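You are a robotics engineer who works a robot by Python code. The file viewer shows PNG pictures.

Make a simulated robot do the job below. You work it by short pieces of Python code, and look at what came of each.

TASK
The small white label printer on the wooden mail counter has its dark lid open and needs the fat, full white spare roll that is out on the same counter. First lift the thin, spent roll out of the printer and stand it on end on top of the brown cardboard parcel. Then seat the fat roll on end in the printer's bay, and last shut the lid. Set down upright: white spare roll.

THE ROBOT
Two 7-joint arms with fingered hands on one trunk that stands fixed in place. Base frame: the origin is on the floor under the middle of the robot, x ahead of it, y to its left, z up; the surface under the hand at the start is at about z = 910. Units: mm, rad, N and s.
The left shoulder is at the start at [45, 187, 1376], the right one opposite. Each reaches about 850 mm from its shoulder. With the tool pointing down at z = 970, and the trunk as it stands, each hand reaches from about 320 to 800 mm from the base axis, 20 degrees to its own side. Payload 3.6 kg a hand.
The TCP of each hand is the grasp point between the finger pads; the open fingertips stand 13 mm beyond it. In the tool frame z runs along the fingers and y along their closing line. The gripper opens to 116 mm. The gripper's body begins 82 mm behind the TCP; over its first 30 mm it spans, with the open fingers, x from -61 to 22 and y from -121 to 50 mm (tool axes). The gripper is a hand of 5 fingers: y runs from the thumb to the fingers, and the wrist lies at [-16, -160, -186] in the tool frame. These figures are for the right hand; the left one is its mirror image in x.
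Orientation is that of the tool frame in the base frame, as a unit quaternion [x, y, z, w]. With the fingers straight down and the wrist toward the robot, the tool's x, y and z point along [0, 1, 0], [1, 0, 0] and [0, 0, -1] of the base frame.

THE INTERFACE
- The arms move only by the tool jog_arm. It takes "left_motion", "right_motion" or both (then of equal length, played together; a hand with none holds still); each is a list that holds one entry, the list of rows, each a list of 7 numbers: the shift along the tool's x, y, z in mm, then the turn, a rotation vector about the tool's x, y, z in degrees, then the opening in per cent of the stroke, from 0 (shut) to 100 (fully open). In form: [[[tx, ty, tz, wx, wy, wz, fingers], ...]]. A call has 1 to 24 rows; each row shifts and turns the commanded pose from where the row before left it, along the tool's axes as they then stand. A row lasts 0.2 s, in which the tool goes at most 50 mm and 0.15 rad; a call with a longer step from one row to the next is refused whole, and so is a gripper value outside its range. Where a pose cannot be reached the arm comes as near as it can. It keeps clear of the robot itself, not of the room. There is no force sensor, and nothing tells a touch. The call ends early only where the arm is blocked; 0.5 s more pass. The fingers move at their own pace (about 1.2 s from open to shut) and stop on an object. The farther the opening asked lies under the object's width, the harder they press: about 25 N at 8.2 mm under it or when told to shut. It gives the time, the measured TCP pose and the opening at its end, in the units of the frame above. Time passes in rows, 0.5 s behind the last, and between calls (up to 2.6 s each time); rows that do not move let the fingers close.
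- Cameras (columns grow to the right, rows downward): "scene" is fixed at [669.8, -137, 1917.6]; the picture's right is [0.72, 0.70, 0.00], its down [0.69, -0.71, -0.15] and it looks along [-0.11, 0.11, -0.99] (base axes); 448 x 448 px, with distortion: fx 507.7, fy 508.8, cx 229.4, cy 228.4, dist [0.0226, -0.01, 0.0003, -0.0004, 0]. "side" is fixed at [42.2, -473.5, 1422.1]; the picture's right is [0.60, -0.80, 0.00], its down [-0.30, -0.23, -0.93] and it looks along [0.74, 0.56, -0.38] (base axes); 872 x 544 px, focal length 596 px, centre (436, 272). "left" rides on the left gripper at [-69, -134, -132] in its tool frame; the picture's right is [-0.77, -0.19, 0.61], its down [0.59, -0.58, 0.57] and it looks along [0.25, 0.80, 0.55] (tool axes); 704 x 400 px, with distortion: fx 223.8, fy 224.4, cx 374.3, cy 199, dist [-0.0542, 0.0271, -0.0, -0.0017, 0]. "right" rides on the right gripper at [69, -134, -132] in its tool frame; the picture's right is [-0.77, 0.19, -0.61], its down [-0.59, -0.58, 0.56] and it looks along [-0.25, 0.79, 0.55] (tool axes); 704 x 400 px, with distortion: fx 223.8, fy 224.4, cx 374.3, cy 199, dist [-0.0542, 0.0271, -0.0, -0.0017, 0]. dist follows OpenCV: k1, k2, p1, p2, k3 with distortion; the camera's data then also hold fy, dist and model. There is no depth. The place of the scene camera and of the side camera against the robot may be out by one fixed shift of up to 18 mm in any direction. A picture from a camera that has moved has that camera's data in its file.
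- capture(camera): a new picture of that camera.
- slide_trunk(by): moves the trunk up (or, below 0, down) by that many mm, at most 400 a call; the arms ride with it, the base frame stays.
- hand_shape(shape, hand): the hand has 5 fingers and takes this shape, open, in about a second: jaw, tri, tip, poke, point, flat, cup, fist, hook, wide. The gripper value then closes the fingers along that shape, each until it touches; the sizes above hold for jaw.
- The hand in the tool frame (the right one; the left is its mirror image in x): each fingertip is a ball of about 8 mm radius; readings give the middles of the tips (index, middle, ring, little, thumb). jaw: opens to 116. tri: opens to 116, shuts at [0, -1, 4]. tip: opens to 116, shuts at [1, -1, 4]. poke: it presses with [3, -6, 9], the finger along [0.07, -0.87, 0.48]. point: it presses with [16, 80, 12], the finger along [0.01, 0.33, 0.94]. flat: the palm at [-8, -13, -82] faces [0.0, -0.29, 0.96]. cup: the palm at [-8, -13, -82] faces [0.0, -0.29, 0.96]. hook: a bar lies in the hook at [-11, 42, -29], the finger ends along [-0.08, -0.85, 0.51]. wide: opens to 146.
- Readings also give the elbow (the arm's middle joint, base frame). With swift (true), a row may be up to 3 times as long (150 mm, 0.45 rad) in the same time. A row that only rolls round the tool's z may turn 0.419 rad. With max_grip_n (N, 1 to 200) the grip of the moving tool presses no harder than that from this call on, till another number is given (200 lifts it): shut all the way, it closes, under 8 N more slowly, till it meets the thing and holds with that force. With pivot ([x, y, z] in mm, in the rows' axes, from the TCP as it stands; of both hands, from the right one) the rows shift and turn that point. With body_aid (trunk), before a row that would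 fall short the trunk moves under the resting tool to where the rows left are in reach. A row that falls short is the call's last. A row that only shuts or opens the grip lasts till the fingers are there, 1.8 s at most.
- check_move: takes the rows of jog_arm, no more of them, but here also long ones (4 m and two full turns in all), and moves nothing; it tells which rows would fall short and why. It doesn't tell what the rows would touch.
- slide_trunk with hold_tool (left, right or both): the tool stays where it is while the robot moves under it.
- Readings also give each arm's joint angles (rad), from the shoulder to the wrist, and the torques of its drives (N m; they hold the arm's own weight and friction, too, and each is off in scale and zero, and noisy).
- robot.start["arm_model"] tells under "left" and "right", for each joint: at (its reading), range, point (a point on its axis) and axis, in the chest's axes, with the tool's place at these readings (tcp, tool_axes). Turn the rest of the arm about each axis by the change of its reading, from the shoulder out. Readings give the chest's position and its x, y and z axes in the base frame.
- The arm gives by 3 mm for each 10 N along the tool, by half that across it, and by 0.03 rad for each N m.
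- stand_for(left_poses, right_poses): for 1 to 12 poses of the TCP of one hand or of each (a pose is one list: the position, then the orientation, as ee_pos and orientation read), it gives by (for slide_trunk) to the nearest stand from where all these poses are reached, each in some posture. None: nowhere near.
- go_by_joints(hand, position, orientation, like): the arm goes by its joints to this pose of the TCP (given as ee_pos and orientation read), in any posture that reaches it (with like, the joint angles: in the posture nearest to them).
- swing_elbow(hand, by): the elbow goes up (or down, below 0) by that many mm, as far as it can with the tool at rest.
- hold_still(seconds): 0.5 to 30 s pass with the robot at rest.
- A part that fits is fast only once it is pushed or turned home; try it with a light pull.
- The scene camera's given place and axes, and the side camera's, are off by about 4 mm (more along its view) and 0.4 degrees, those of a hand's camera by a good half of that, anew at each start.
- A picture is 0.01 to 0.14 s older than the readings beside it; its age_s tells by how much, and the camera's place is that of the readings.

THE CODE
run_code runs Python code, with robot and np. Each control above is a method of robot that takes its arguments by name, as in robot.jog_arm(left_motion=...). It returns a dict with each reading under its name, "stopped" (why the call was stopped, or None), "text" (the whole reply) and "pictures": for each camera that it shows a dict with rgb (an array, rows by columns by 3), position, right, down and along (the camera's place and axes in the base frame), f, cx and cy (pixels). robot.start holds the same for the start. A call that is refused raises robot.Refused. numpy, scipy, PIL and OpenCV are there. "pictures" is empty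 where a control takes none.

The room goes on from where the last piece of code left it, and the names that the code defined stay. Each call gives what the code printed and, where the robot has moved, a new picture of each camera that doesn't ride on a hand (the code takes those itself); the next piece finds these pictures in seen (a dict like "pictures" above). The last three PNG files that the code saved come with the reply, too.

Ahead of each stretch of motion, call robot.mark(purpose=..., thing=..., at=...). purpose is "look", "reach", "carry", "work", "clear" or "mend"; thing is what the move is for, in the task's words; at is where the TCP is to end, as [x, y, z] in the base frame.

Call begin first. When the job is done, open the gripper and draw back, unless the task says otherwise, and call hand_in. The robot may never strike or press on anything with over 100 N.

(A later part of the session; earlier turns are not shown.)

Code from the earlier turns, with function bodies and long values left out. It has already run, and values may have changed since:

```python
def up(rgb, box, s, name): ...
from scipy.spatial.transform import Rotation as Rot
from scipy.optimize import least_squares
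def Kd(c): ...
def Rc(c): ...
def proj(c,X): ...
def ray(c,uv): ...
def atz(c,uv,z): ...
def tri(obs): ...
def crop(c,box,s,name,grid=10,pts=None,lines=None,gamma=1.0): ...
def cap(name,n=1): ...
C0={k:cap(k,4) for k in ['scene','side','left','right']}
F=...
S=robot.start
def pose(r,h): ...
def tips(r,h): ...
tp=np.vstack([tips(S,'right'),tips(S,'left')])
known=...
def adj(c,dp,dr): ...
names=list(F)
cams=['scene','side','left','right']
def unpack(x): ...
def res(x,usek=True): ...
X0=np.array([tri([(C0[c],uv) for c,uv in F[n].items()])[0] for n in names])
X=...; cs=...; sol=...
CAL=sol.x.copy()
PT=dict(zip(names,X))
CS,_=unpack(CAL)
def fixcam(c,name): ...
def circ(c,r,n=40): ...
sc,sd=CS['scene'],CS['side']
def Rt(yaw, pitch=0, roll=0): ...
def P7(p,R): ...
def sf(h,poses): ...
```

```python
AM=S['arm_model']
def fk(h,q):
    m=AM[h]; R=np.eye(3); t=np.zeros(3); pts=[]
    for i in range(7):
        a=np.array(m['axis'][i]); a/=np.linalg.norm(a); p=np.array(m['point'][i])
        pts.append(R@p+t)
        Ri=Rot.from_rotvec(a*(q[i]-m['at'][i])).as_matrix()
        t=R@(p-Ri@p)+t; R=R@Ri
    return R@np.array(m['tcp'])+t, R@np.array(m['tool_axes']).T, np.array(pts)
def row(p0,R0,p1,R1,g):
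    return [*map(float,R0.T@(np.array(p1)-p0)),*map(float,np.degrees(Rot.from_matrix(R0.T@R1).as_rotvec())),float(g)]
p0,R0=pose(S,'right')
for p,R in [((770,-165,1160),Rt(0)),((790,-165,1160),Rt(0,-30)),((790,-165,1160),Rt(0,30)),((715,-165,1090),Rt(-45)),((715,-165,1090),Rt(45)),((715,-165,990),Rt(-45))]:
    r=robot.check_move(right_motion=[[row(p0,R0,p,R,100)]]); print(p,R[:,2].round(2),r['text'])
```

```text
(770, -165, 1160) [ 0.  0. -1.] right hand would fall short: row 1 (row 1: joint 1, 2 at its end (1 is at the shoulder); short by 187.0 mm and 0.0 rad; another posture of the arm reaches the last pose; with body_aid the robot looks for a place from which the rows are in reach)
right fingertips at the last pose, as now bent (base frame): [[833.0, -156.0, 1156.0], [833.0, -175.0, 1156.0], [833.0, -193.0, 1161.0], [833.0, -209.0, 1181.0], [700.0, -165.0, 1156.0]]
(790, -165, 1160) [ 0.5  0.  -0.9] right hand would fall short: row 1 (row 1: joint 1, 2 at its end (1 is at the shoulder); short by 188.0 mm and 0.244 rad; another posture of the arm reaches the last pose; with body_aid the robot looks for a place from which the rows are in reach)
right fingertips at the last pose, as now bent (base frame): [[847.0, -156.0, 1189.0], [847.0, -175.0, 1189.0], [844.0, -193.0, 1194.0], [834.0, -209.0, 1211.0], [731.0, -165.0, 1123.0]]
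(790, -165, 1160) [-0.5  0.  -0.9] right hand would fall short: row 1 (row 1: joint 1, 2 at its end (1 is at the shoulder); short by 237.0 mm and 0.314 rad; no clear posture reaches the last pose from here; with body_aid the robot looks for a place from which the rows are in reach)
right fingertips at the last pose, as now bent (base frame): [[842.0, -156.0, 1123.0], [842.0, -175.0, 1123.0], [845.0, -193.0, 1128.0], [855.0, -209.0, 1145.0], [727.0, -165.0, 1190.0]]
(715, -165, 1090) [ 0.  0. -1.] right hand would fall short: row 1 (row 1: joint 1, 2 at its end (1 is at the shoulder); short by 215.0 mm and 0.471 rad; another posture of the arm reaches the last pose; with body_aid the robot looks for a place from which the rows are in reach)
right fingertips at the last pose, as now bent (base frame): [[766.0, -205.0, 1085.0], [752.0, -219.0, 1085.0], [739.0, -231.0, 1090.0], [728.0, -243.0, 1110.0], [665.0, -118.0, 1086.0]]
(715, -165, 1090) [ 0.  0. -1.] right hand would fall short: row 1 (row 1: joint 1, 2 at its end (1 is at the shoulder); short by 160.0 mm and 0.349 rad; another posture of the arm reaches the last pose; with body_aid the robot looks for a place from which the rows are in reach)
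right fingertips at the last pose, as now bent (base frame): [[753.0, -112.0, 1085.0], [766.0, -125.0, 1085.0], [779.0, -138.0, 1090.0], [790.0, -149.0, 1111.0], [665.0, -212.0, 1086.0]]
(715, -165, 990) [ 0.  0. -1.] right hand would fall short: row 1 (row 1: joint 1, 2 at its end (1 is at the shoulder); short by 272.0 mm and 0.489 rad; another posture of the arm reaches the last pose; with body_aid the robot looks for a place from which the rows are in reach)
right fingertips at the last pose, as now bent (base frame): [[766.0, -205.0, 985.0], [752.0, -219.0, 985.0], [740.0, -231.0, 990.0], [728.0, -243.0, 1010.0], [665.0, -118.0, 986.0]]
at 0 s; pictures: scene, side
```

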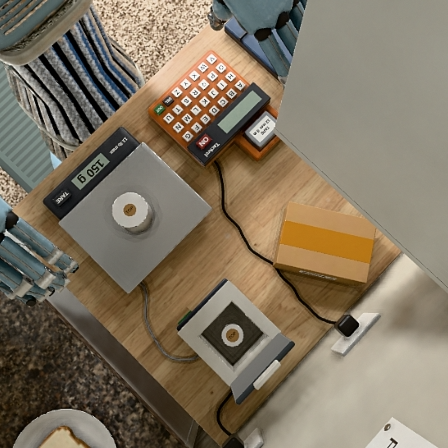

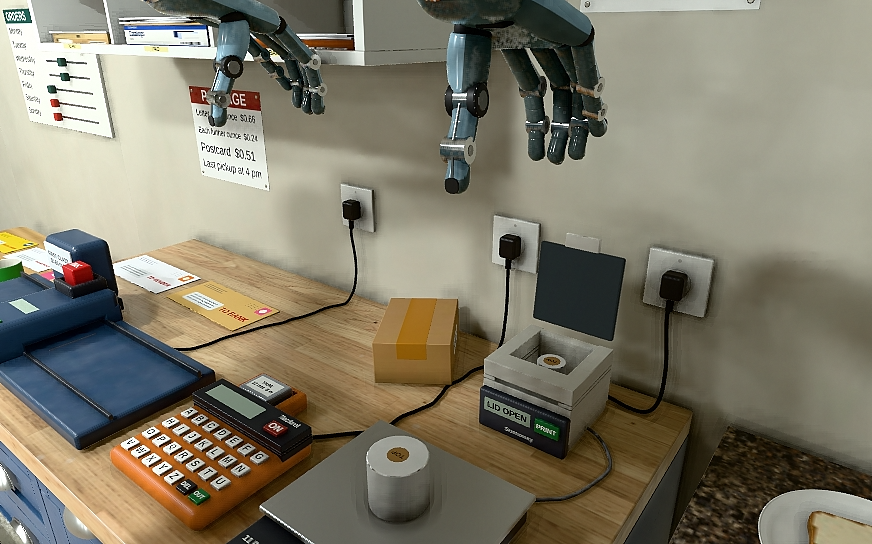

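```python
np.set_printoptions(precision=2, suppress=True, linewidth=170)
def chestT(r,h='right'):
    p,R=pose(r,h); pm,Rm,_=fk(h,r[h+'_joint angles']); Rc_=R@Rm.T; return p-Rc_@pm,Rc_
for h in('left','right'): print(chestT(S,h))
LIM=np.array(AM['right']['range'])
def ik(h,p,R,T,q0,w=0.3,qref=None):
    tc,Rc_=T; pt=Rc_.T@(np.array(p,float)-tc); Rt_=Rc_.T@R
    qref=np.array(q0 if qref is None else qref)
    def f(q):
        a,b,_=fk(h,q); return np.r_[a-pt,200*Rot.from_matrix(b@Rt_.T).as_rotvec(),w*(q-qref)]
    s=least_squares(f,np.clip(q0,LIM[:,0]+.021,LIM[:,1]-.021),bounds=(LIM[:,0]+.02,LIM[:,1]-.02))
    e=np.linalg.norm(s.fun[:6]); _,_,pts=fk(h,s.x)
    return s.x,e,tc+Rc_@pts[3]
T0=chestT(S)
rng=np.random.default_rng(0)
for dz in (0,-150,-250):
    T=(T0[0]+[0,0,dz],T0[1]); print('dz',dz)
    for nm,p,R in [('bay',(715,-165,990),Rt(-45)),('above',(715,-165,1090),Rt(-45)),('bay45',(715,-165,990),Rt(45)),('spare',(424,-136,1000),Rt(-45)),('parcel',(700,60,1035),Rt(10)),('lid',(795,-165,1150),Rt(0,-30))]:
        out=[]
        for q0 in ([1.4,0.5,-0.3,0.9,0,0.5,0],[1.4,0.5,0.3,0.9,0,-0.5,0],[1.5,0.6,1.0,1.0,1.5,-0.9,1.1]):
            q,e,el=ik('right',p,R,T,np.array(q0)); out.append((q,round(e,1),el.round()))
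        print(nm); [print('   ',*o) for o in out]
```

```text
(array([  40.47,    0.09, 1360.26]), array([[ 1.  , -0.  ,  0.04],
       [ 0.  ,  1.  ,  0.  ],
       [-0.04, -0.  ,  1.  ]]))
(array([  43.8 ,    0.35, 1361.27]), array([[ 1.  , -0.  ,  0.04],
       [ 0.  ,  1.  , -0.  ],
       [-0.04,  0.  ,  1.  ]]))
dz 0
bay
    [ 1.09 -0.33  0.94  0.8   1.72  0.94 -2.19] 0.0 [ 303.  -63. 1211.]
    [ 0.93 -0.05  0.06  0.79 -0.72 -1.23  1.13] 0.0 [ 309. -133. 1183.]
    [ 1.    0.2  -0.58  0.8  -0.14 -1.35  1.4 ] 0.0 [ 330. -187. 1204.]
above
    [ 1.12 -0.33  0.73  1.04  1.96  1.19 -2.41] 0.0 [ 306.  -56. 1222.]
    [ 0.99 -0.07  0.13  1.03 -0.72 -1.44  0.91] 0.0 [ 318. -125. 1199.]
    [ 1.08  0.31 -0.6   1.04 -0.01 -1.59  1.31] 0.0 [ 346. -214. 1236.]
bay45
    [ 1.25  0.66 -1.67  0.59 -0.33  0.61  1.84] 0.0 [ 349. -295. 1294.]
    [ 0.98  0.26  0.44  0.58  0.67 -1.13 -1.18] 0.0 [ 332. -233. 1213.]
    [ 0.95  0.36  0.05  0.58  1.01 -1.04 -1.09] 0.0 [ 328. -256. 1216.]
spare
    [ 0.06 -0.04 -0.53  2.12  2.29  1.79 -2.18] 0.0 [  80. -164. 1049.]
    [-0.04 -0.22 -0.43  2.12 -0.98 -1.62  0.83] 0.0 [  52. -111. 1056.]
    [ 0.2   0.18 -0.66  2.13 -0.66 -1.99  1.18] 0.0 [ 125. -225. 1057.]
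parcel
    [ 0.9  -0.02 -0.34  1.07 -0.   -1.06  0.46] 0.0 [ 303. -134. 1174.]
    [ 0.87 -0.21 -0.02  1.07 -0.22 -1.04  0.23] 0.0 [ 281.  -90. 1167.]
    [ 0.97  0.12 -0.61  1.08  0.18 -1.05  0.66] 0.0 [ 322. -166. 1194.]
lid
    [ 0.76  0.23 -0.04  1.25 -0.05 -0.61  0.32] 0.0 [ 288. -228. 1153.]
    [ 0.77  0.08  0.17  1.25 -0.03 -0.6   0.06] 0.0 [ 286. -190. 1148.]
    [ 0.76  0.25 -0.08  1.25 -0.06 -0.61  0.38] 0.0 [ 289. -235. 1155.]
dz -150
bay
    [ 1.06  0.01  0.03  1.09 -0.59 -1.58  0.9 ] 0.0 [ 333. -141. 1068.]
    [ 1.06 -0.06  0.15  1.09 -0.71 -1.53  0.84] 0.0 [ 329. -123. 1067.]
    [ 1.15  0.35 -0.6   1.09  0.06 -1.68  1.28] 0.0 [ 356. -220. 1111.]
above
    [ 1.23  0.07  0.03  1.09 -0.53 -1.74  0.82] 0.0 [ 358. -142. 1122.]
    [ 1.24 -0.01  0.17  1.09 -0.67 -1.69  0.75] 0.0 [ 354. -123. 1120.]
    [ 1.33  0.41 -0.6   1.1   0.17 -1.81  1.2 ] 0.0 [ 372. -221. 1170.]
bay45
    [ 1.65  0.88 -2.03  0.96 -0.15  0.58  2.01] 0.0 [ 343. -325. 1274.]
    [ 1.03  0.34  0.29  0.94  0.72 -1.43 -0.83] 0.0 [ 341. -248. 1087.]
    [ 1.02  0.52 -0.09  0.94  1.07 -1.28 -0.71] 0.0 [ 334. -292. 1099.]
spare
    [ 0.33 -0.38 -0.35  2.32  1.96  1.95 -2.76] 0.0 [147. -60. 942.]
    [ 0.34 -0.35 -0.36  2.32 -1.16 -1.98  0.4 ] 0.0 [152. -68. 940.]
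    [ 1.66  0.82 -1.61  2.37  1.12 -1.99  2.64] 0.0 [ 352. -303. 1281.]
parcel
    [ 1.13  0.09 -0.36  1.23  0.18 -1.39  0.49] 0.0 [ 346. -147. 1089.]
    [ 1.09 -0.15 -0.    1.23 -0.13 -1.4   0.22] 0.0 [ 321.  -89. 1071.]
    [ 1.21  0.25 -0.62  1.24  0.4  -1.34  0.68] 0.0 [ 361. -182. 1119.]
lid
    [ 0.98  0.39 -0.12  1.37  0.11 -0.94  0.38] 0.0 [ 333. -258. 1074.]
    [ 0.99  0.17  0.18  1.37  0.   -0.96  0.08] 0.0 [ 332. -198. 1058.]
    [ 0.99  0.47 -0.23  1.37  0.15 -0.93  0.49] 0.0 [ 333. -277. 1085.]
dz -250
bay
    [ 1.23  0.07  0.03  1.09 -0.53 -1.74  0.82] 0.0 [ 358. -142. 1022.]
    [ 1.24 -0.01  0.17  1.09 -0.67 -1.69  0.75] 0.0 [ 354. -123. 1020.]
    [ 1.33  0.41 -0.6   1.1   0.17 -1.81  1.2 ] 0.0 [ 372. -221. 1070.]
above
    [ 1.47  0.17 -0.02  0.95 -0.4  -1.83  0.8 ] 0.0 [ 376. -149. 1102.]
    [ 1.47  0.08  0.16  0.96 -0.59 -1.79  0.71] 0.0 [ 372. -127. 1097.]
    [ 1.54  0.43 -0.57  0.96  0.22 -1.86  1.1 ] 0.0 [ 378. -205. 1139.]
bay45
    [ 1.79  0.94 -1.96  0.96 -0.36  0.72  2.24] 0.0 [ 330. -330. 1218.]
    [ 1.2   0.39  0.3   0.94  0.7  -1.58 -0.74] 0.0 [ 361. -249. 1040.]
    [ 1.18  0.58 -0.08  0.94  1.08 -1.42 -0.61] 0.0 [ 352. -293. 1052.]
spare
    [ 0.56 -0.38 -0.32  2.37  1.85  1.99 -2.95] 36.6 [198. -51. 870.]
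    [ 0.56 -0.38 -0.32  2.37 -1.29 -1.99  0.2 ] 36.5 [198. -51. 870.]
    [ 1.89  0.94 -1.48  2.36  1.39 -1.99  2.5 ] 0.0 [ 322. -314. 1257.]
parcel
    [ 1.34  0.14 -0.33  1.18  0.3  -1.53  0.49] 0.0 [ 368. -144. 1057.]
    [ 1.31 -0.1   0.06  1.18 -0.08 -1.56  0.22] 0.0 [ 348.  -85. 1035.]
    [ 1.41  0.28 -0.56  1.19  0.52 -1.46  0.64] 0.0 [ 376. -174. 1083.]
lid
    [ 1.19  0.48 -0.16  1.31  0.22 -1.08  0.38] 0.0 [ 359. -264. 1044.]
    [ 1.2   0.23  0.2   1.31  0.03 -1.11  0.07] 0.0 [ 362. -199. 1024.]
    [ 1.21  0.55 -0.26  1.31  0.28 -1.06  0.46] 0.0 [ 356. -281. 1055.]
at 0 s; pictures: none, as the robot has not moved
```

```python
robot.mark(purpose='reach',thing='thin spent roll',at=[715,-165,990])
r=robot.hand_shape(shape='tip',hand='right'); print(r['text'])
sd1=fixcam(cap('side',2),'side'); sc1=fixcam(cap('scene',2),'scene'); rc1=fixcam(cap('right',2),'right')
tp1=tips(r,'right')
crop(sd1,(410,0,630,210),5,'a.png',pts=tp1,gamma=0.7)
crop(rc1,(300,130,520,360),5,'b.png',pts=tp1,gamma=0.8)
```

```text
t: 0.9
left_ee_pos: [490.7, 105.2, 1334.0]
left_orientation: [0.706, 0.708, 0.002, -0.002]
left_opening: 115.8
left_shape: jaw
left_fingertips: [[-9.3, 65.2, 5.7], [10.5, 66.0, 5.2], [27.8, 65.9, 0.2], [44.0, 65.8, -20.3], [0.0, -67.6, 3.7]]
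left_joint angles: [1.571, 1.183, -0.918, 2.26, 1.18, -1.642, 1.379]
left_joint torques: [14.84, 4.47, 7.74, -0.16, -1.31, 0.21, -0.03]
left_elbow: [262.0, 398.3, 1457.2]
right_ee_pos: [447.2, -238.8, 1325.1]
right_orientation: [0.703, 0.711, -0.001, 0.002]
right_opening: 106.8
right_shape: tip
right_fingertips: [[0.3, 65.5, 3.8], [-8.5, -20.0, -38.6], [-25.9, -25.9, -47.7], [-37.2, -27.8, -52.2], [-0.2, -67.1, 3.9]]
right_joint angles: [0.099, 2.168, 0.286, 2.328, 1.494, -0.888, 1.115]
right_joint torques: [5.58, 7.59, 5.33, -4.13, -0.9, 0.77, -0.11]
right_elbow: [47.8, -442.4, 1541.0]
trunk travel left (down, up): [-550.0, 212.0]
chest position: [24.1, 0.4, 1359.1]
chest axes: [[0.9996, -0.0001, -0.0297], [0.0001, 1.0, 0.0001], [0.0297, -0.0001, 0.9996]]
at 1 s; pictures: scene, side, a.png, b.png
```

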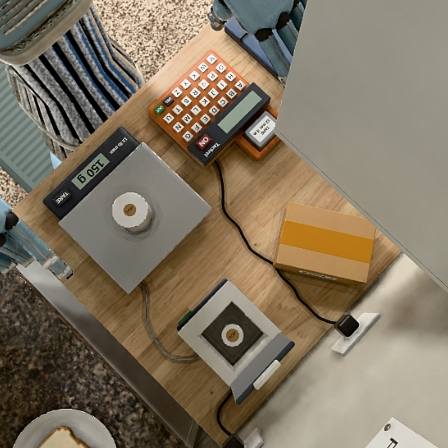

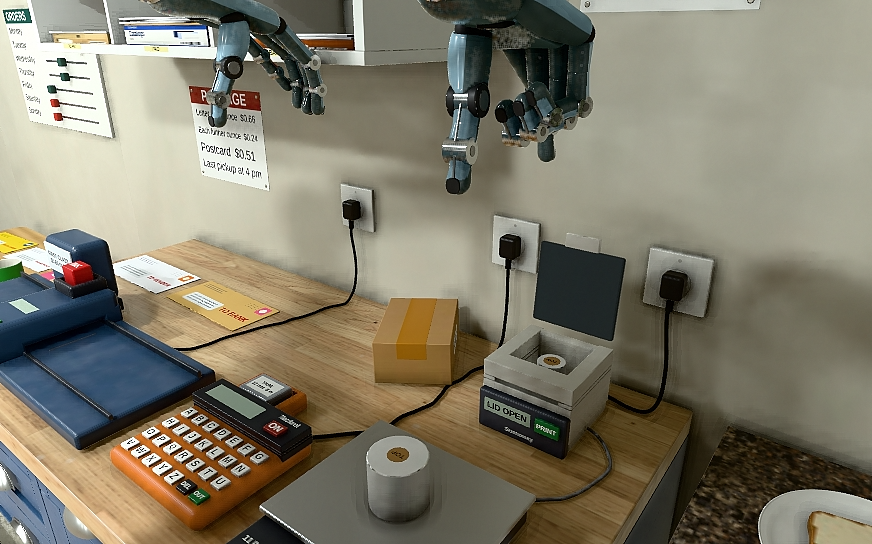

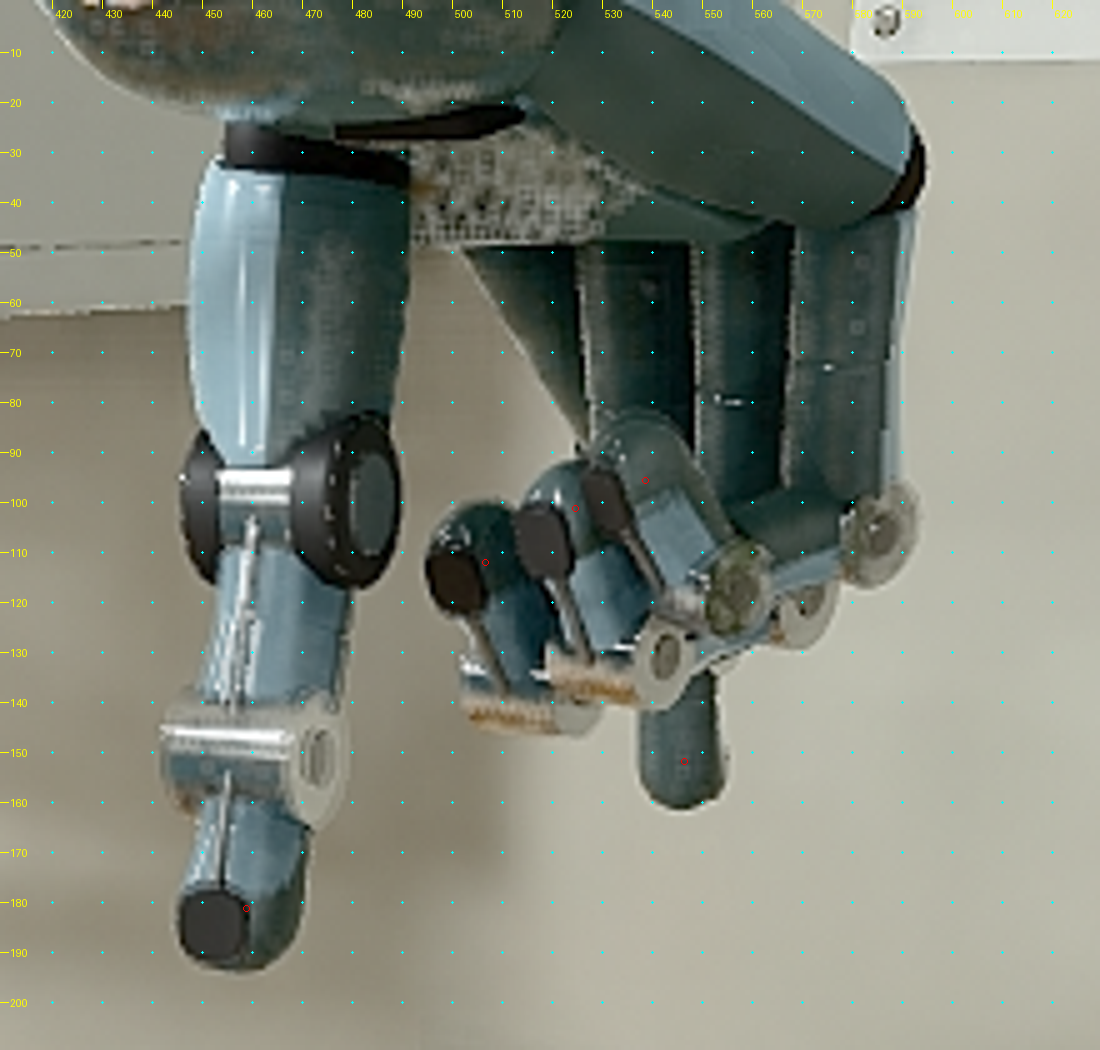

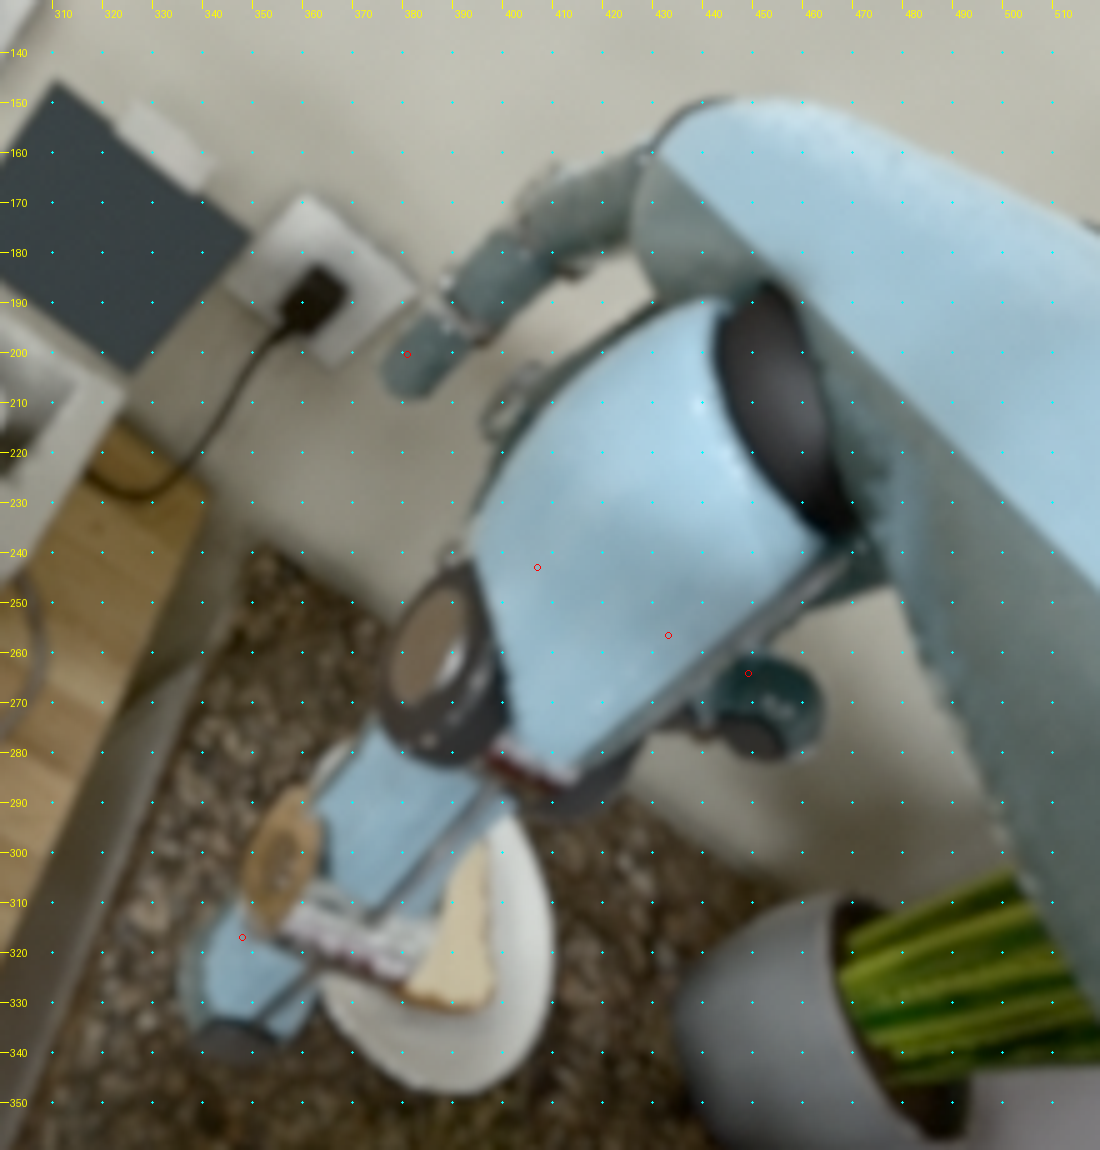

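```python
def ontool(c,uv,r,h,xt):
    p,R=pose(r,h); o,v=ray(c,uv); o=R.T@(o-p); v=R.T@v
    return o+v*(xt-o[0])/v[0]
sd=CS['side']
for n,uv,xt in [('MCP',(276,24),-20),('PIP',(315,61.3),-19),('DIP',(322,89),-18),('tip',(317,107.5),-9.3),('Tbase',(236,15),-3),('TMCP',(233,66.5),-15),('TIP',(220.5,98.5),-11),('Ttip',(218.5,119),0)]:
    print(n,ontool(sd,uv,S,'left',xt))
for n,uv,xt in [('TMCP',(484,100),-13),('TIP',(473,151),-11),('midDIP',(524,140),-17),('ringDIP',(542.5,131),-35),('ringPIP',(571,120),-36),('litPIP',(585,106),-52),('litDIP',(556,117),-48)]:
    print(n,ontool(sd1,uv,r,'right',xt))
for n,uv,xt in [('TMCP',(385,260),17),('TIP',(356,300),13)]:
    print(n,ontool(rc1,uv,r,'right',xt))
print(tri([(sd1,(457,183)),(rc1,(349,326))]),tp1[4])
print(tri([(sd1,(546,152)),(rc1,(382.5,203))]),tp1[0])
print(tri([(sd1,(539,93)),(rc1,(453.5,270))]),tp1[3])
```

```text
MCP [-20.     6.02 -89.75]
PIP [-19.    58.61 -50.02]
DIP [-18.    67.57 -18.35]
tip [-9.3  65.45  3.62]
Tbase [ -3.   -31.04 -98.1 ]
TMCP [-15.   -50.34 -48.69]
TIP [-11.   -67.15 -17.8 ]
Ttip [  0.   -65.44   4.14]
TMCP [-13.   -57.61 -50.35]
TIP [-11.   -66.44 -18.02]
midDIP [-17.    -7.48 -17.87]
ringDIP [-35.   -14.27 -26.87]
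ringPIP [-36.    29.79 -29.69]
litPIP [-52.    16.27 -42.29]
litDIP [-48.   -21.35 -38.26]
TMCP [ 17.   -59.94 -53.01]
TIP [ 13.   -71.45 -25.77]
(array([ 375.09, -242.05, 1321.26]), [[0.2, -0.2], [-0.3, 0.1]]) [ 380.11 -239.78 1321.11]
(array([ 508.45, -239.78, 1322.39]), [[0.3, -0.4], [-0.3, 0.1]]) [ 512.7  -237.77 1321.39]
(array([ 415.55, -278.41, 1379.22]), [[-0.2, 0.4], [0.4, -0.2]]) [ 419.75 -276.09 1377.42]
at 1 s; pictures: none, as the robot has not moved
```

```python
rr=robot.capture(camera='right'); print([k for k in rr]); print(rr['text'])
T1=chestT(r); q0=np.array(r['right_joint angles'])
def ik_q3(p,R,T,q3,qi):
    tc,Rc_=T; pt=Rc_.T@(np.array(p,float)-tc); Rt_=Rc_.T@R
    def f(q):
        a,b,_=fk('right',q); return np.r_[a-pt,200*Rot.from_matrix(b@Rt_.T).as_rotvec(),100*(q[2]-q3)]
    s=least_squares(f,qi); _,_,pts=fk('right',s.x)
    return s.x,np.linalg.norm(s.fun),tc+Rc_@pts[3]
for q3 in(-0.4,-0.7,-1.0,-1.3):
    q,e,el=ik_q3((660,-165,1130),Rt(-40),T1,q3,np.array([1.2,.5,q3,1.1,0.2,-1.6,1.4]))
    print('q3',q3,q,round(e,2),el)
    for s in np.linspace(0,1,6):
        a,b,pts=fk('right',q0+(q-q0)*s); print('    ',(T1[0]+T1[1]@a).round(),(T1[1]@b)[:,2],'elbow',(T1[0]+T1[1]@pts[3]).round(),'wrist',(T1[0]+T1[1]@pts[5]).round())
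    for nm,p,R in [('bay',(715,-165,990),Rt(-45)),('parcel',(705,65,1035),Rt(20)),('spare0',(424,-136,1000),Rt(0)),('spare45',(424,-136,1000),Rt(-45)),('spareup',(424,-136,1080),Rt(-20))]:
        print('  ',nm,*ik_q3(p,R,T1,q3,q))
```

```text
['stopped', 'text', 'taken', 'pictures']
taken
q3 -0.4 [ 0.9   0.3  -0.4   1.48 -0.15 -1.81  1.07] 0.0 [ 318.04 -230.88 1191.11]
     [ 447. -239. 1325.] [ 0. -0. -1.] elbow [  70. -445. 1543.] wrist [ 287. -256. 1511.]
     [ 514. -341. 1350.] [ 0.21  0.07 -0.98] elbow [  85. -493. 1440.] wrist [ 319. -334. 1501.]
     [ 567. -410. 1304.] [ 0.27  0.11 -0.96] elbow [ 134. -493. 1335.] wrist [ 371. -372. 1449.]
     [ 618. -401. 1220.] [ 0.21  0.13 -0.97] elbow [ 204. -444. 1250.] wrist [ 441. -343. 1382.]
     [ 655. -309. 1150.] [ 0.09  0.11 -0.99] elbow [ 273. -352. 1201.] wrist [ 505. -238. 1332.]
     [ 660. -165. 1130.] [ 0. -0. -1.] elbow [ 318. -231. 1191.] wrist [ 527.  -74. 1316.]
   bay [ 0.96  0.13 -0.4   0.79 -0.3  -1.33  1.32] 5.521308777073066e-13 [ 323.42 -173.63 1194.94]
   parcel [ 0.94  0.06 -0.4   1.03  0.24 -0.98  0.28] 4.3244350038396506e-13 [ 314.48 -153.77 1184.89]
   spare0 [-0.05  0.38 -0.4   2.36 -0.09 -1.39  0.54] 3.8194292647185987e-13 [  46.35 -298.44 1063.63]
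   spare45 [-0.07 -0.3  -0.4   2.11 -1.02 -1.55  0.78] 2.2197352343641083e-12 [  43.98  -90.35 1062.22]
   spareup [ 0.11  0.03 -0.4   2.45 -0.52 -1.83  0.48] 1.763828290626608e-13 [  99.43 -187.88 1049.56]
q3 -0.7 [ 1.03  0.51 -0.7   1.49  0.18 -1.8   1.34] 0.0 [ 334.5  -276.25 1238.62]
     [ 447. -239. 1325.] [ 0. -0. -1.] elbow [  70. -445. 1543.] wrist [ 287. -256. 1511.]
     [ 505. -338. 1334.] [ 0.14  0.11 -0.98] elbow [  83. -490. 1451.] wrist [ 321. -332. 1498.]
     [ 555. -393. 1280.] [ 0.17  0.19 -0.97] elbow [ 132. -495. 1359.] wrist [ 376. -366. 1446.]
     [ 604. -373. 1200.] [ 0.11  0.23 -0.97] elbow [ 203. -458. 1287.] wrist [ 446. -333. 1384.]
     [ 644. -288. 1141.] [ 0.02  0.17 -0.99] elbow [ 278. -381. 1246.] wrist [ 507. -229. 1337.]
     [ 660. -165. 1130.] [ 0. -0. -1.] elbow [ 334. -276. 1239.] wrist [ 527.  -74. 1316.]
   bay [ 1.03  0.24 -0.7   0.8  -0.03 -1.36  1.45] 5.511593375801635e-13 [ 334.85 -194.28 1212.79]
   parcel [ 1.02  0.2  -0.7   1.03  0.42 -0.92  0.5 ] 2.590552773760387e-13 [ 333.13 -184.27 1209.81]
   spare0 [ 0.18  0.77 -0.7   2.38 -0.03 -1.42  1.03] 8.373905892997375e-13 [ 114.62 -393.05 1127.34]
   spare45 [ 0.24  0.22 -0.7   2.13 -0.6  -2.03  1.23] 3.1390256692831663e-13 [ 136.65 -238.42 1061.39]
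   spareup [ 0.42  0.56 -0.7   2.47 -0.11 -2.05  1.15] 1.0904573134121193e-12 [ 190.96 -331.08 1115.36]
q3 -1.0 [ 1.19  0.66 -1.    1.49  0.46 -1.73  1.57] 0.0 [ 346.6  -299.74 1293.5 ]
     [ 447. -239. 1325.] [ 0. -0. -1.] elbow [  70. -445. 1543.] wrist [ 287. -256. 1511.]
     [ 500. -333. 1323.] [ 0.1   0.16 -0.98] elbow [  82. -488. 1459.] wrist [ 323. -332. 1495.]
     [ 547. -374. 1263.] [ 0.11  0.28 -0.95] elbow [ 131. -495. 1377.] wrist [ 379. -361. 1443.]
     [ 594. -345. 1185.] [ 0.04  0.32 -0.95] elbow [ 206. -463. 1317.] wrist [ 450. -322. 1383.]
     [ 634. -265. 1133.] [-0.03  0.23 -0.97] elbow [ 285. -395. 1289.] wrist [ 508. -218. 1339.]
     [ 660. -165. 1130.] [ 0. -0. -1.] elbow [ 347. -300. 1294.] wrist [ 527.  -74. 1316.]
   bay [ 1.11  0.32 -1.    0.8   0.24 -1.34  1.59] 2.1416626132244488e-13 [ 346.68 -207.38 1236.58]
   parcel [ 1.14  0.31 -1.    1.04  0.58 -0.83  0.7 ] 5.599305280694607e-13 [ 350.42 -203.21 1244.29]
   spare0 [ 0.43  0.97 -1.    2.39  0.01 -1.42  1.36] 2.3971755500676765e-13 [ 171.45 -426.47 1189.18]
   spare45 [ 0.54  0.5  -1.    2.14 -0.14 -2.2   1.73] 1.309070735232568e-12 [ 221.95 -305.45 1121.27]
   spareup [ 0.71  0.81 -1.    2.48  0.19 -2.03  1.61] 3.0914338442158244e-13 [ 250.46 -377.83 1200.77]
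q3 -1.3 [ 1.37  0.74 -1.3   1.5   0.68 -1.62  1.75] 0.0 [ 354.42 -304.75 1348.01]
     [ 447. -239. 1325.] [ 0. -0. -1.] elbow [  70. -445. 1543.] wrist [ 287. -256. 1511.]
     [ 496. -326. 1315.] [ 0.08  0.22 -0.97] elbow [  81. -486. 1463.] wrist [ 325. -333. 1492.]
     [ 542. -353. 1249.] [ 0.07  0.37 -0.93] elbow [ 133. -494. 1389.] wrist [ 384. -357. 1437.]
     [ 588. -313. 1172.] [-0.01  0.41 -0.91] elbow [ 212. -463. 1340.] wrist [ 454. -310. 1379.]
     [ 626. -239. 1124.] [-0.07  0.28 -0.96] elbow [ 294. -397. 1327.] wrist [ 509. -204. 1338.]
     [ 660. -165. 1130.] [ 0. -0. -1.] elbow [ 354. -305. 1348.] wrist [ 527.  -74. 1316.]
   bay [ 1.22  0.37 -1.3   0.81  0.49 -1.3   1.71] 3.1718598179668277e-13 [ 357.64 -211.6  1263.61]
   parcel [ 1.28  0.38 -1.3   1.04  0.72 -0.72  0.9 ] 6.118052917725146e-13 [ 364.38 -209.   1283.46]
   spare0 [ 0.69  1.07 -1.3   2.39  0.03 -1.42  1.61] 1.1159197617184529e-13 [ 216.52 -432.41 1241.24]
   spare45 [ 0.84  0.64 -1.3   2.15  0.26 -2.18  2.16] 3.0985957054422786e-13 [ 285.81 -323.31 1192.64]
   spareup [ 1.    0.93 -1.3   2.49  0.37 -1.95  1.92] 2.534458216223736e-13 [ 289.26 -384.98 1275.4 ]
at 1 s; pictures: none, as the robot has not moved
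```

```python
ph=np.array([675,-165,1105.]); Rh=Rt(-45)
q,e,el=ik_q3(ph,Rh,T1,-1.2,np.array([1.3,.6,-1.2,1.3,0.6,-1.6,1.7])); print(q,e,el)
robot.mark(purpose='reach',thing='thin spent roll',at=[715,-165,992])
r=robot.go_by_joints(hand='right',position=ph.tolist(),orientation=Rot.from_matrix(Rh).as_quat().tolist(),like=q.tolist())
print(r['text'])
def look():
    return {k:fixcam(cap(k,2),k) for k in cams}
V=look(); tp1=tips(r,'right')
bay=np.array([PT[k] for k in('bFL','bFR','bBR','bBL','bFL')]); bay[:,2]=1009.5
crop(V['side'],(440,130,660,420),4,'a.png',pts=tp1,gamma=0.7,lines=[bay])
crop(V['right'],(200,100,520,400),3.5,'b.png',pts=tp1,gamma=0.8,lines=[bay,circ(PT['spent'],20)])
```

```text
[ 1.29  0.62 -1.2   1.33  0.57 -1.65  1.72] 2.5298140791138747e-13 [ 358.71 -278.99 1313.92]
Traceback (most recent call last):
  File "code15", line 5, in <module>
    r=robot.go_by_joints(hand='right',position=ph.tolist(),orientation=Rot.from_matrix(Rh).as_quat().tolist(),like=q.tolist())
Refused: it found no way there; nothing moved
at 1 s; pictures: scene, side
```

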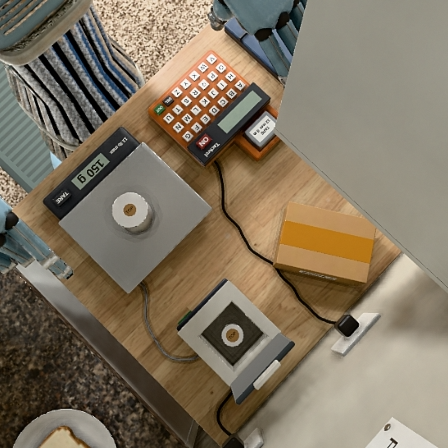

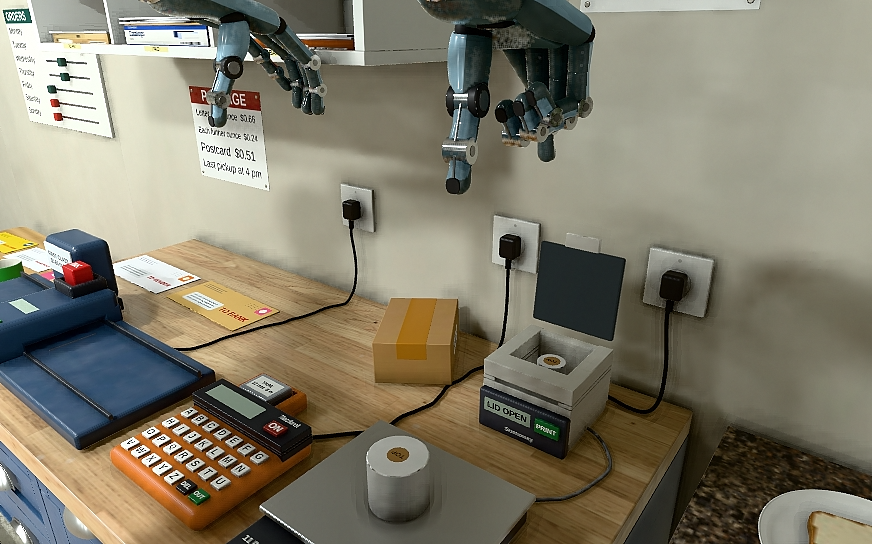

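```python
def devi(q1,q0=q0,T=T1):
    Pp=np.array([T[0]+T[1]@fk('right',q0+(q1-q0)*s)[0] for s in np.linspace(0,1,21)])
    d=Pp[-1]-Pp[0]; L=np.linalg.norm(d); d/=L
    s=np.clip((Pp-Pp[0])@d,0,L); lin=Pp[0]+np.outer(np.linspace(0,L,21),d)
    return np.linalg.norm(Pp-Pp[0]-np.outer(s,d),axis=1).max().round(), np.linalg.norm(Pp-lin,axis=1).max().round(), (min(Pp[0,2],Pp[-1,2])-Pp[:,2].min()).round()
for p,yaw in[((675,-165,1105),-45),((660,-200,1120),-30),((640,-200,1130),-15),((640,-200,1130),0)]:
    for q3 in(-0.7,-1.0,-1.2,-1.5):
        q,e,el=ik_q3(p,Rt(yaw),T1,q3,np.array([1.3,.6,q3,1.3,0.6,-1.6,1.7])); print(p,yaw,q,devi(q))
p0,R0=pose(r,'right')
for p,R in [((675,-165,1105),Rt(-45)),((560,-200,1150),Rt(-20)),((450,-240,1100),Rt(0)),((600,-240,1325),Rt(0))]:
    rr=robot.check_move(right_motion=[[row(p0,R0,p,R,100)]]); print(p,rr['text'].split('\n')[0]); 
print(rr.keys())
```

```text
(675, -165, 1105) -45 [ 1.04  0.43 -0.7   1.32  0.11 -1.76  1.39] (np.float64(210.0), np.float64(213.0), np.float64(3.0))
(675, -165, 1105) -45 [ 1.18  0.56 -1.    1.33  0.4  -1.71  1.6 ] (np.float64(183.0), np.float64(186.0), np.float64(8.0))
(675, -165, 1105) -45 [ 1.29  0.62 -1.2   1.33  0.57 -1.65  1.72] (np.float64(166.0), np.float64(168.0), np.float64(12.0))
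(675, -165, 1105) -45 [ 1.46  0.66 -1.5   1.33  0.79 -1.53  1.87] (np.float64(141.0), np.float64(142.0), np.float64(22.0))
(660, -200, 1120) -30 [ 0.94  0.68 -0.7   1.6   0.3  -1.63  1.24] (np.float64(163.0), np.float64(166.0), np.float64(0.0))
(660, -200, 1120) -30 [ 1.11  0.82 -1.    1.61  0.5  -1.54  1.46] (np.float64(145.0), np.float64(147.0), np.float64(0.0))
(660, -200, 1120) -30 [ 1.24  0.88 -1.2   1.62  0.61 -1.46  1.57] (np.float64(134.0), np.float64(135.0), np.float64(1.0))
(660, -200, 1120) -30 [ 1.44  0.92 -1.5   1.62  0.74 -1.34  1.73] (np.float64(116.0), np.float64(117.0), np.float64(5.0))
(640, -200, 1130) -15 [ 0.89  0.85 -0.7   1.78  0.46 -1.45  1.11] (np.float64(133.0), np.float64(137.0), np.float64(0.0))
(640, -200, 1130) -15 [ 1.07  1.   -1.    1.79  0.59 -1.34  1.31] (np.float64(121.0), np.float64(125.0), np.float64(0.0))
(640, -200, 1130) -15 [ 1.21  1.05 -1.2   1.79  0.65 -1.26  1.42] (np.float64(114.0), np.float64(117.0), np.float64(0.0))
(640, -200, 1130) -15 [ 1.42  1.09 -1.5   1.79  0.72 -1.15  1.57] (np.float64(102.0), np.float64(104.0), np.float64(0.0))
(640, -200, 1130) 0 [ 0.86  0.97 -0.7   1.78  0.65 -1.2   0.88] (np.float64(119.0), np.float64(124.0), np.float64(0.0))
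(640, -200, 1130) 0 [ 1.04  1.1  -1.    1.79  0.72 -1.06  1.06] (np.float64(110.0), np.float64(115.0), np.float64(0.0))
(640, -200, 1130) 0 [ 1.18  1.15 -1.2   1.79  0.75 -0.98  1.17] (np.float64(105.0), np.float64(110.0), np.float64(0.0))
(640, -200, 1130) 0 [ 1.39  1.19 -1.5   1.8   0.76 -0.87  1.32] (np.float64(97.0), np.float64(101.0), np.float64(0.0))
(675, -165, 1105) right hand would fall short: row 1 (row 1: joint 1, 2 at its end (1 is at the shoulder); short by 182.0 mm and 0.454 rad; another posture of the arm reaches the last pose; with body_aid the robot looks for a place from which the rows are in reach)
(560, -200, 1150) right hand would fall short: row 1 (row 1: joint 1, 2 at its end (1 is at the shoulder); short by 44.0 mm and 0.07 rad; another posture of the arm reaches the last pose; with body_aid the robot looks for a place from which the rows are in reach)
(450, -240, 1100) every row is in reach
(600, -240, 1325) every row is in reach
dict_keys(['stopped', 'text', 'every row is in reach', 'right fingertips at the last pose, as now bent (base frame)', 'pictures'])
at 1 s; pictures: scene, side
```

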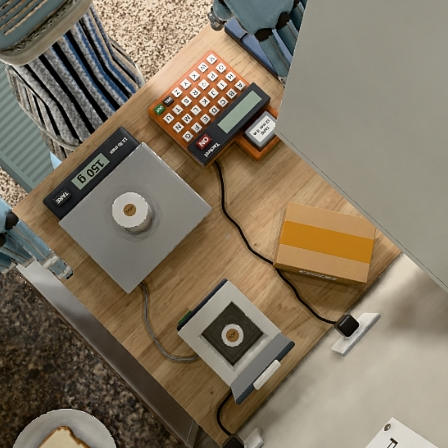

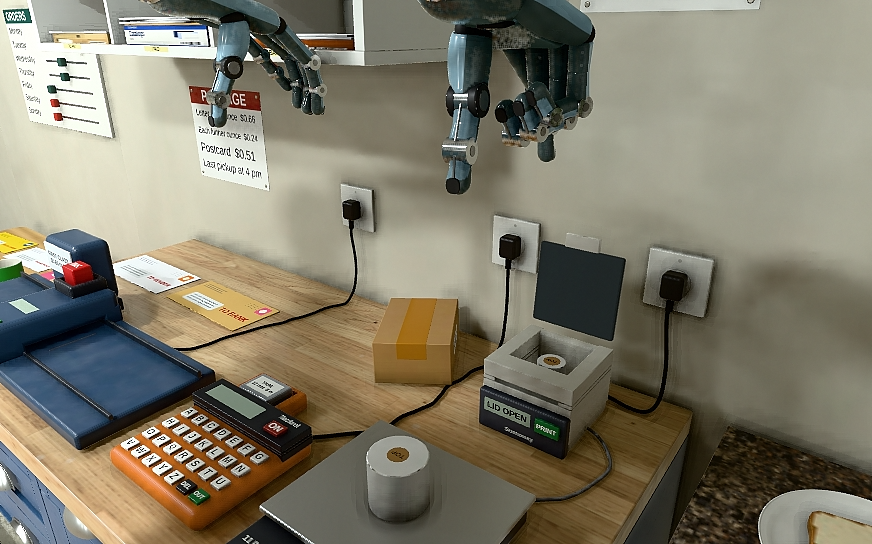

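```python
def look():
    return {k:fixcam(cap(k,2),k) for k in cams}
bay=np.array([PT[k] for k in('bFL','bFR','bBR','bBL','bFL')]); bay[:,2]=1009.5
ph=np.array([630,-195,1135.]); Rh=Rt(-15)
q,e,el=ik_q3(ph,Rh,T1,-1.1,np.array([1.2,1.0,-1.1,1.8,0.6,-1.3,1.4])); print(q,e,el,devi(q))
robot.mark(purpose='reach',thing='thin spent roll',at=[715,-165,992])
r=robot.go_by_joints(hand='right',position=ph.tolist(),orientation=Rot.from_matrix(Rh).as_quat().tolist(),like=q.tolist())
print(r['text'])
V=look(); tp1=tips(r,'right')
crop(V['side'],(440,100,660,420),3.5,'a.png',pts=tp1,gamma=0.7,lines=[bay])
crop(V['right'],(200,100,520,400),3.5,'b.png',pts=tp1,gamma=0.8,lines=[bay,circ(PT['spent'],20)])
```

```text
[ 1.14  1.04 -1.1   1.84  0.63 -1.33  1.39] 1.291646498951012e-13 [ 294.01 -397.85 1332.64] (np.float64(114.0), np.float64(118.0), np.float64(0.0))
t: 4.5
left_ee_pos: [490.8, 105.6, 1333.9]
left_orientation: [0.705, 0.709, 0.001, -0.001]
left_opening: 115.8
left_shape: jaw
left_fingertips: [[-9.3, 65.2, 5.7], [10.5, 66.0, 5.2], [27.8, 65.9, 0.2], [44.0, 65.8, -20.3], [0.0, -67.6, 3.7]]
left_joint angles: [1.574, 1.185, -0.918, 2.258, 1.183, -1.644, 1.377]
left_joint torques: [14.71, 5.22, 7.66, -0.02, -1.24, 0.25, 0.0]
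left_elbow: [262.3, 400.0, 1458.5]
right_ee_pos: [630.2, -195.3, 1133.9]
right_orientation: [0.793, 0.609, -0.002, -0.001]
right_opening: 116.0
right_shape: tip
right_fingertips: [[0.3, 65.5, 3.8], [-9.0, -21.3, -41.0], [-25.0, -27.8, -50.4], [-37.2, -29.1, -59.8], [-0.2, -67.1, 3.9]]
right_joint angles: [1.11, 1.018, -1.038, 1.827, 0.618, -1.356, 1.346]
right_joint torques: [14.46, 6.36, 7.67, 1.78, -1.13, 0.35, -0.05]
right_elbow: [275.0, -396.1, 1325.0]
trunk travel left (down, up): [-550.0, 212.0]
chest position: [23.5, 0.3, 1358.3]
chest axes: [[0.9995, -0.0002, -0.0302], [0.0002, 1.0, -0.0001], [0.0302, 0.0001, 0.9995]]
at 5 s; pictures: scene, side, a.png, b.png
```

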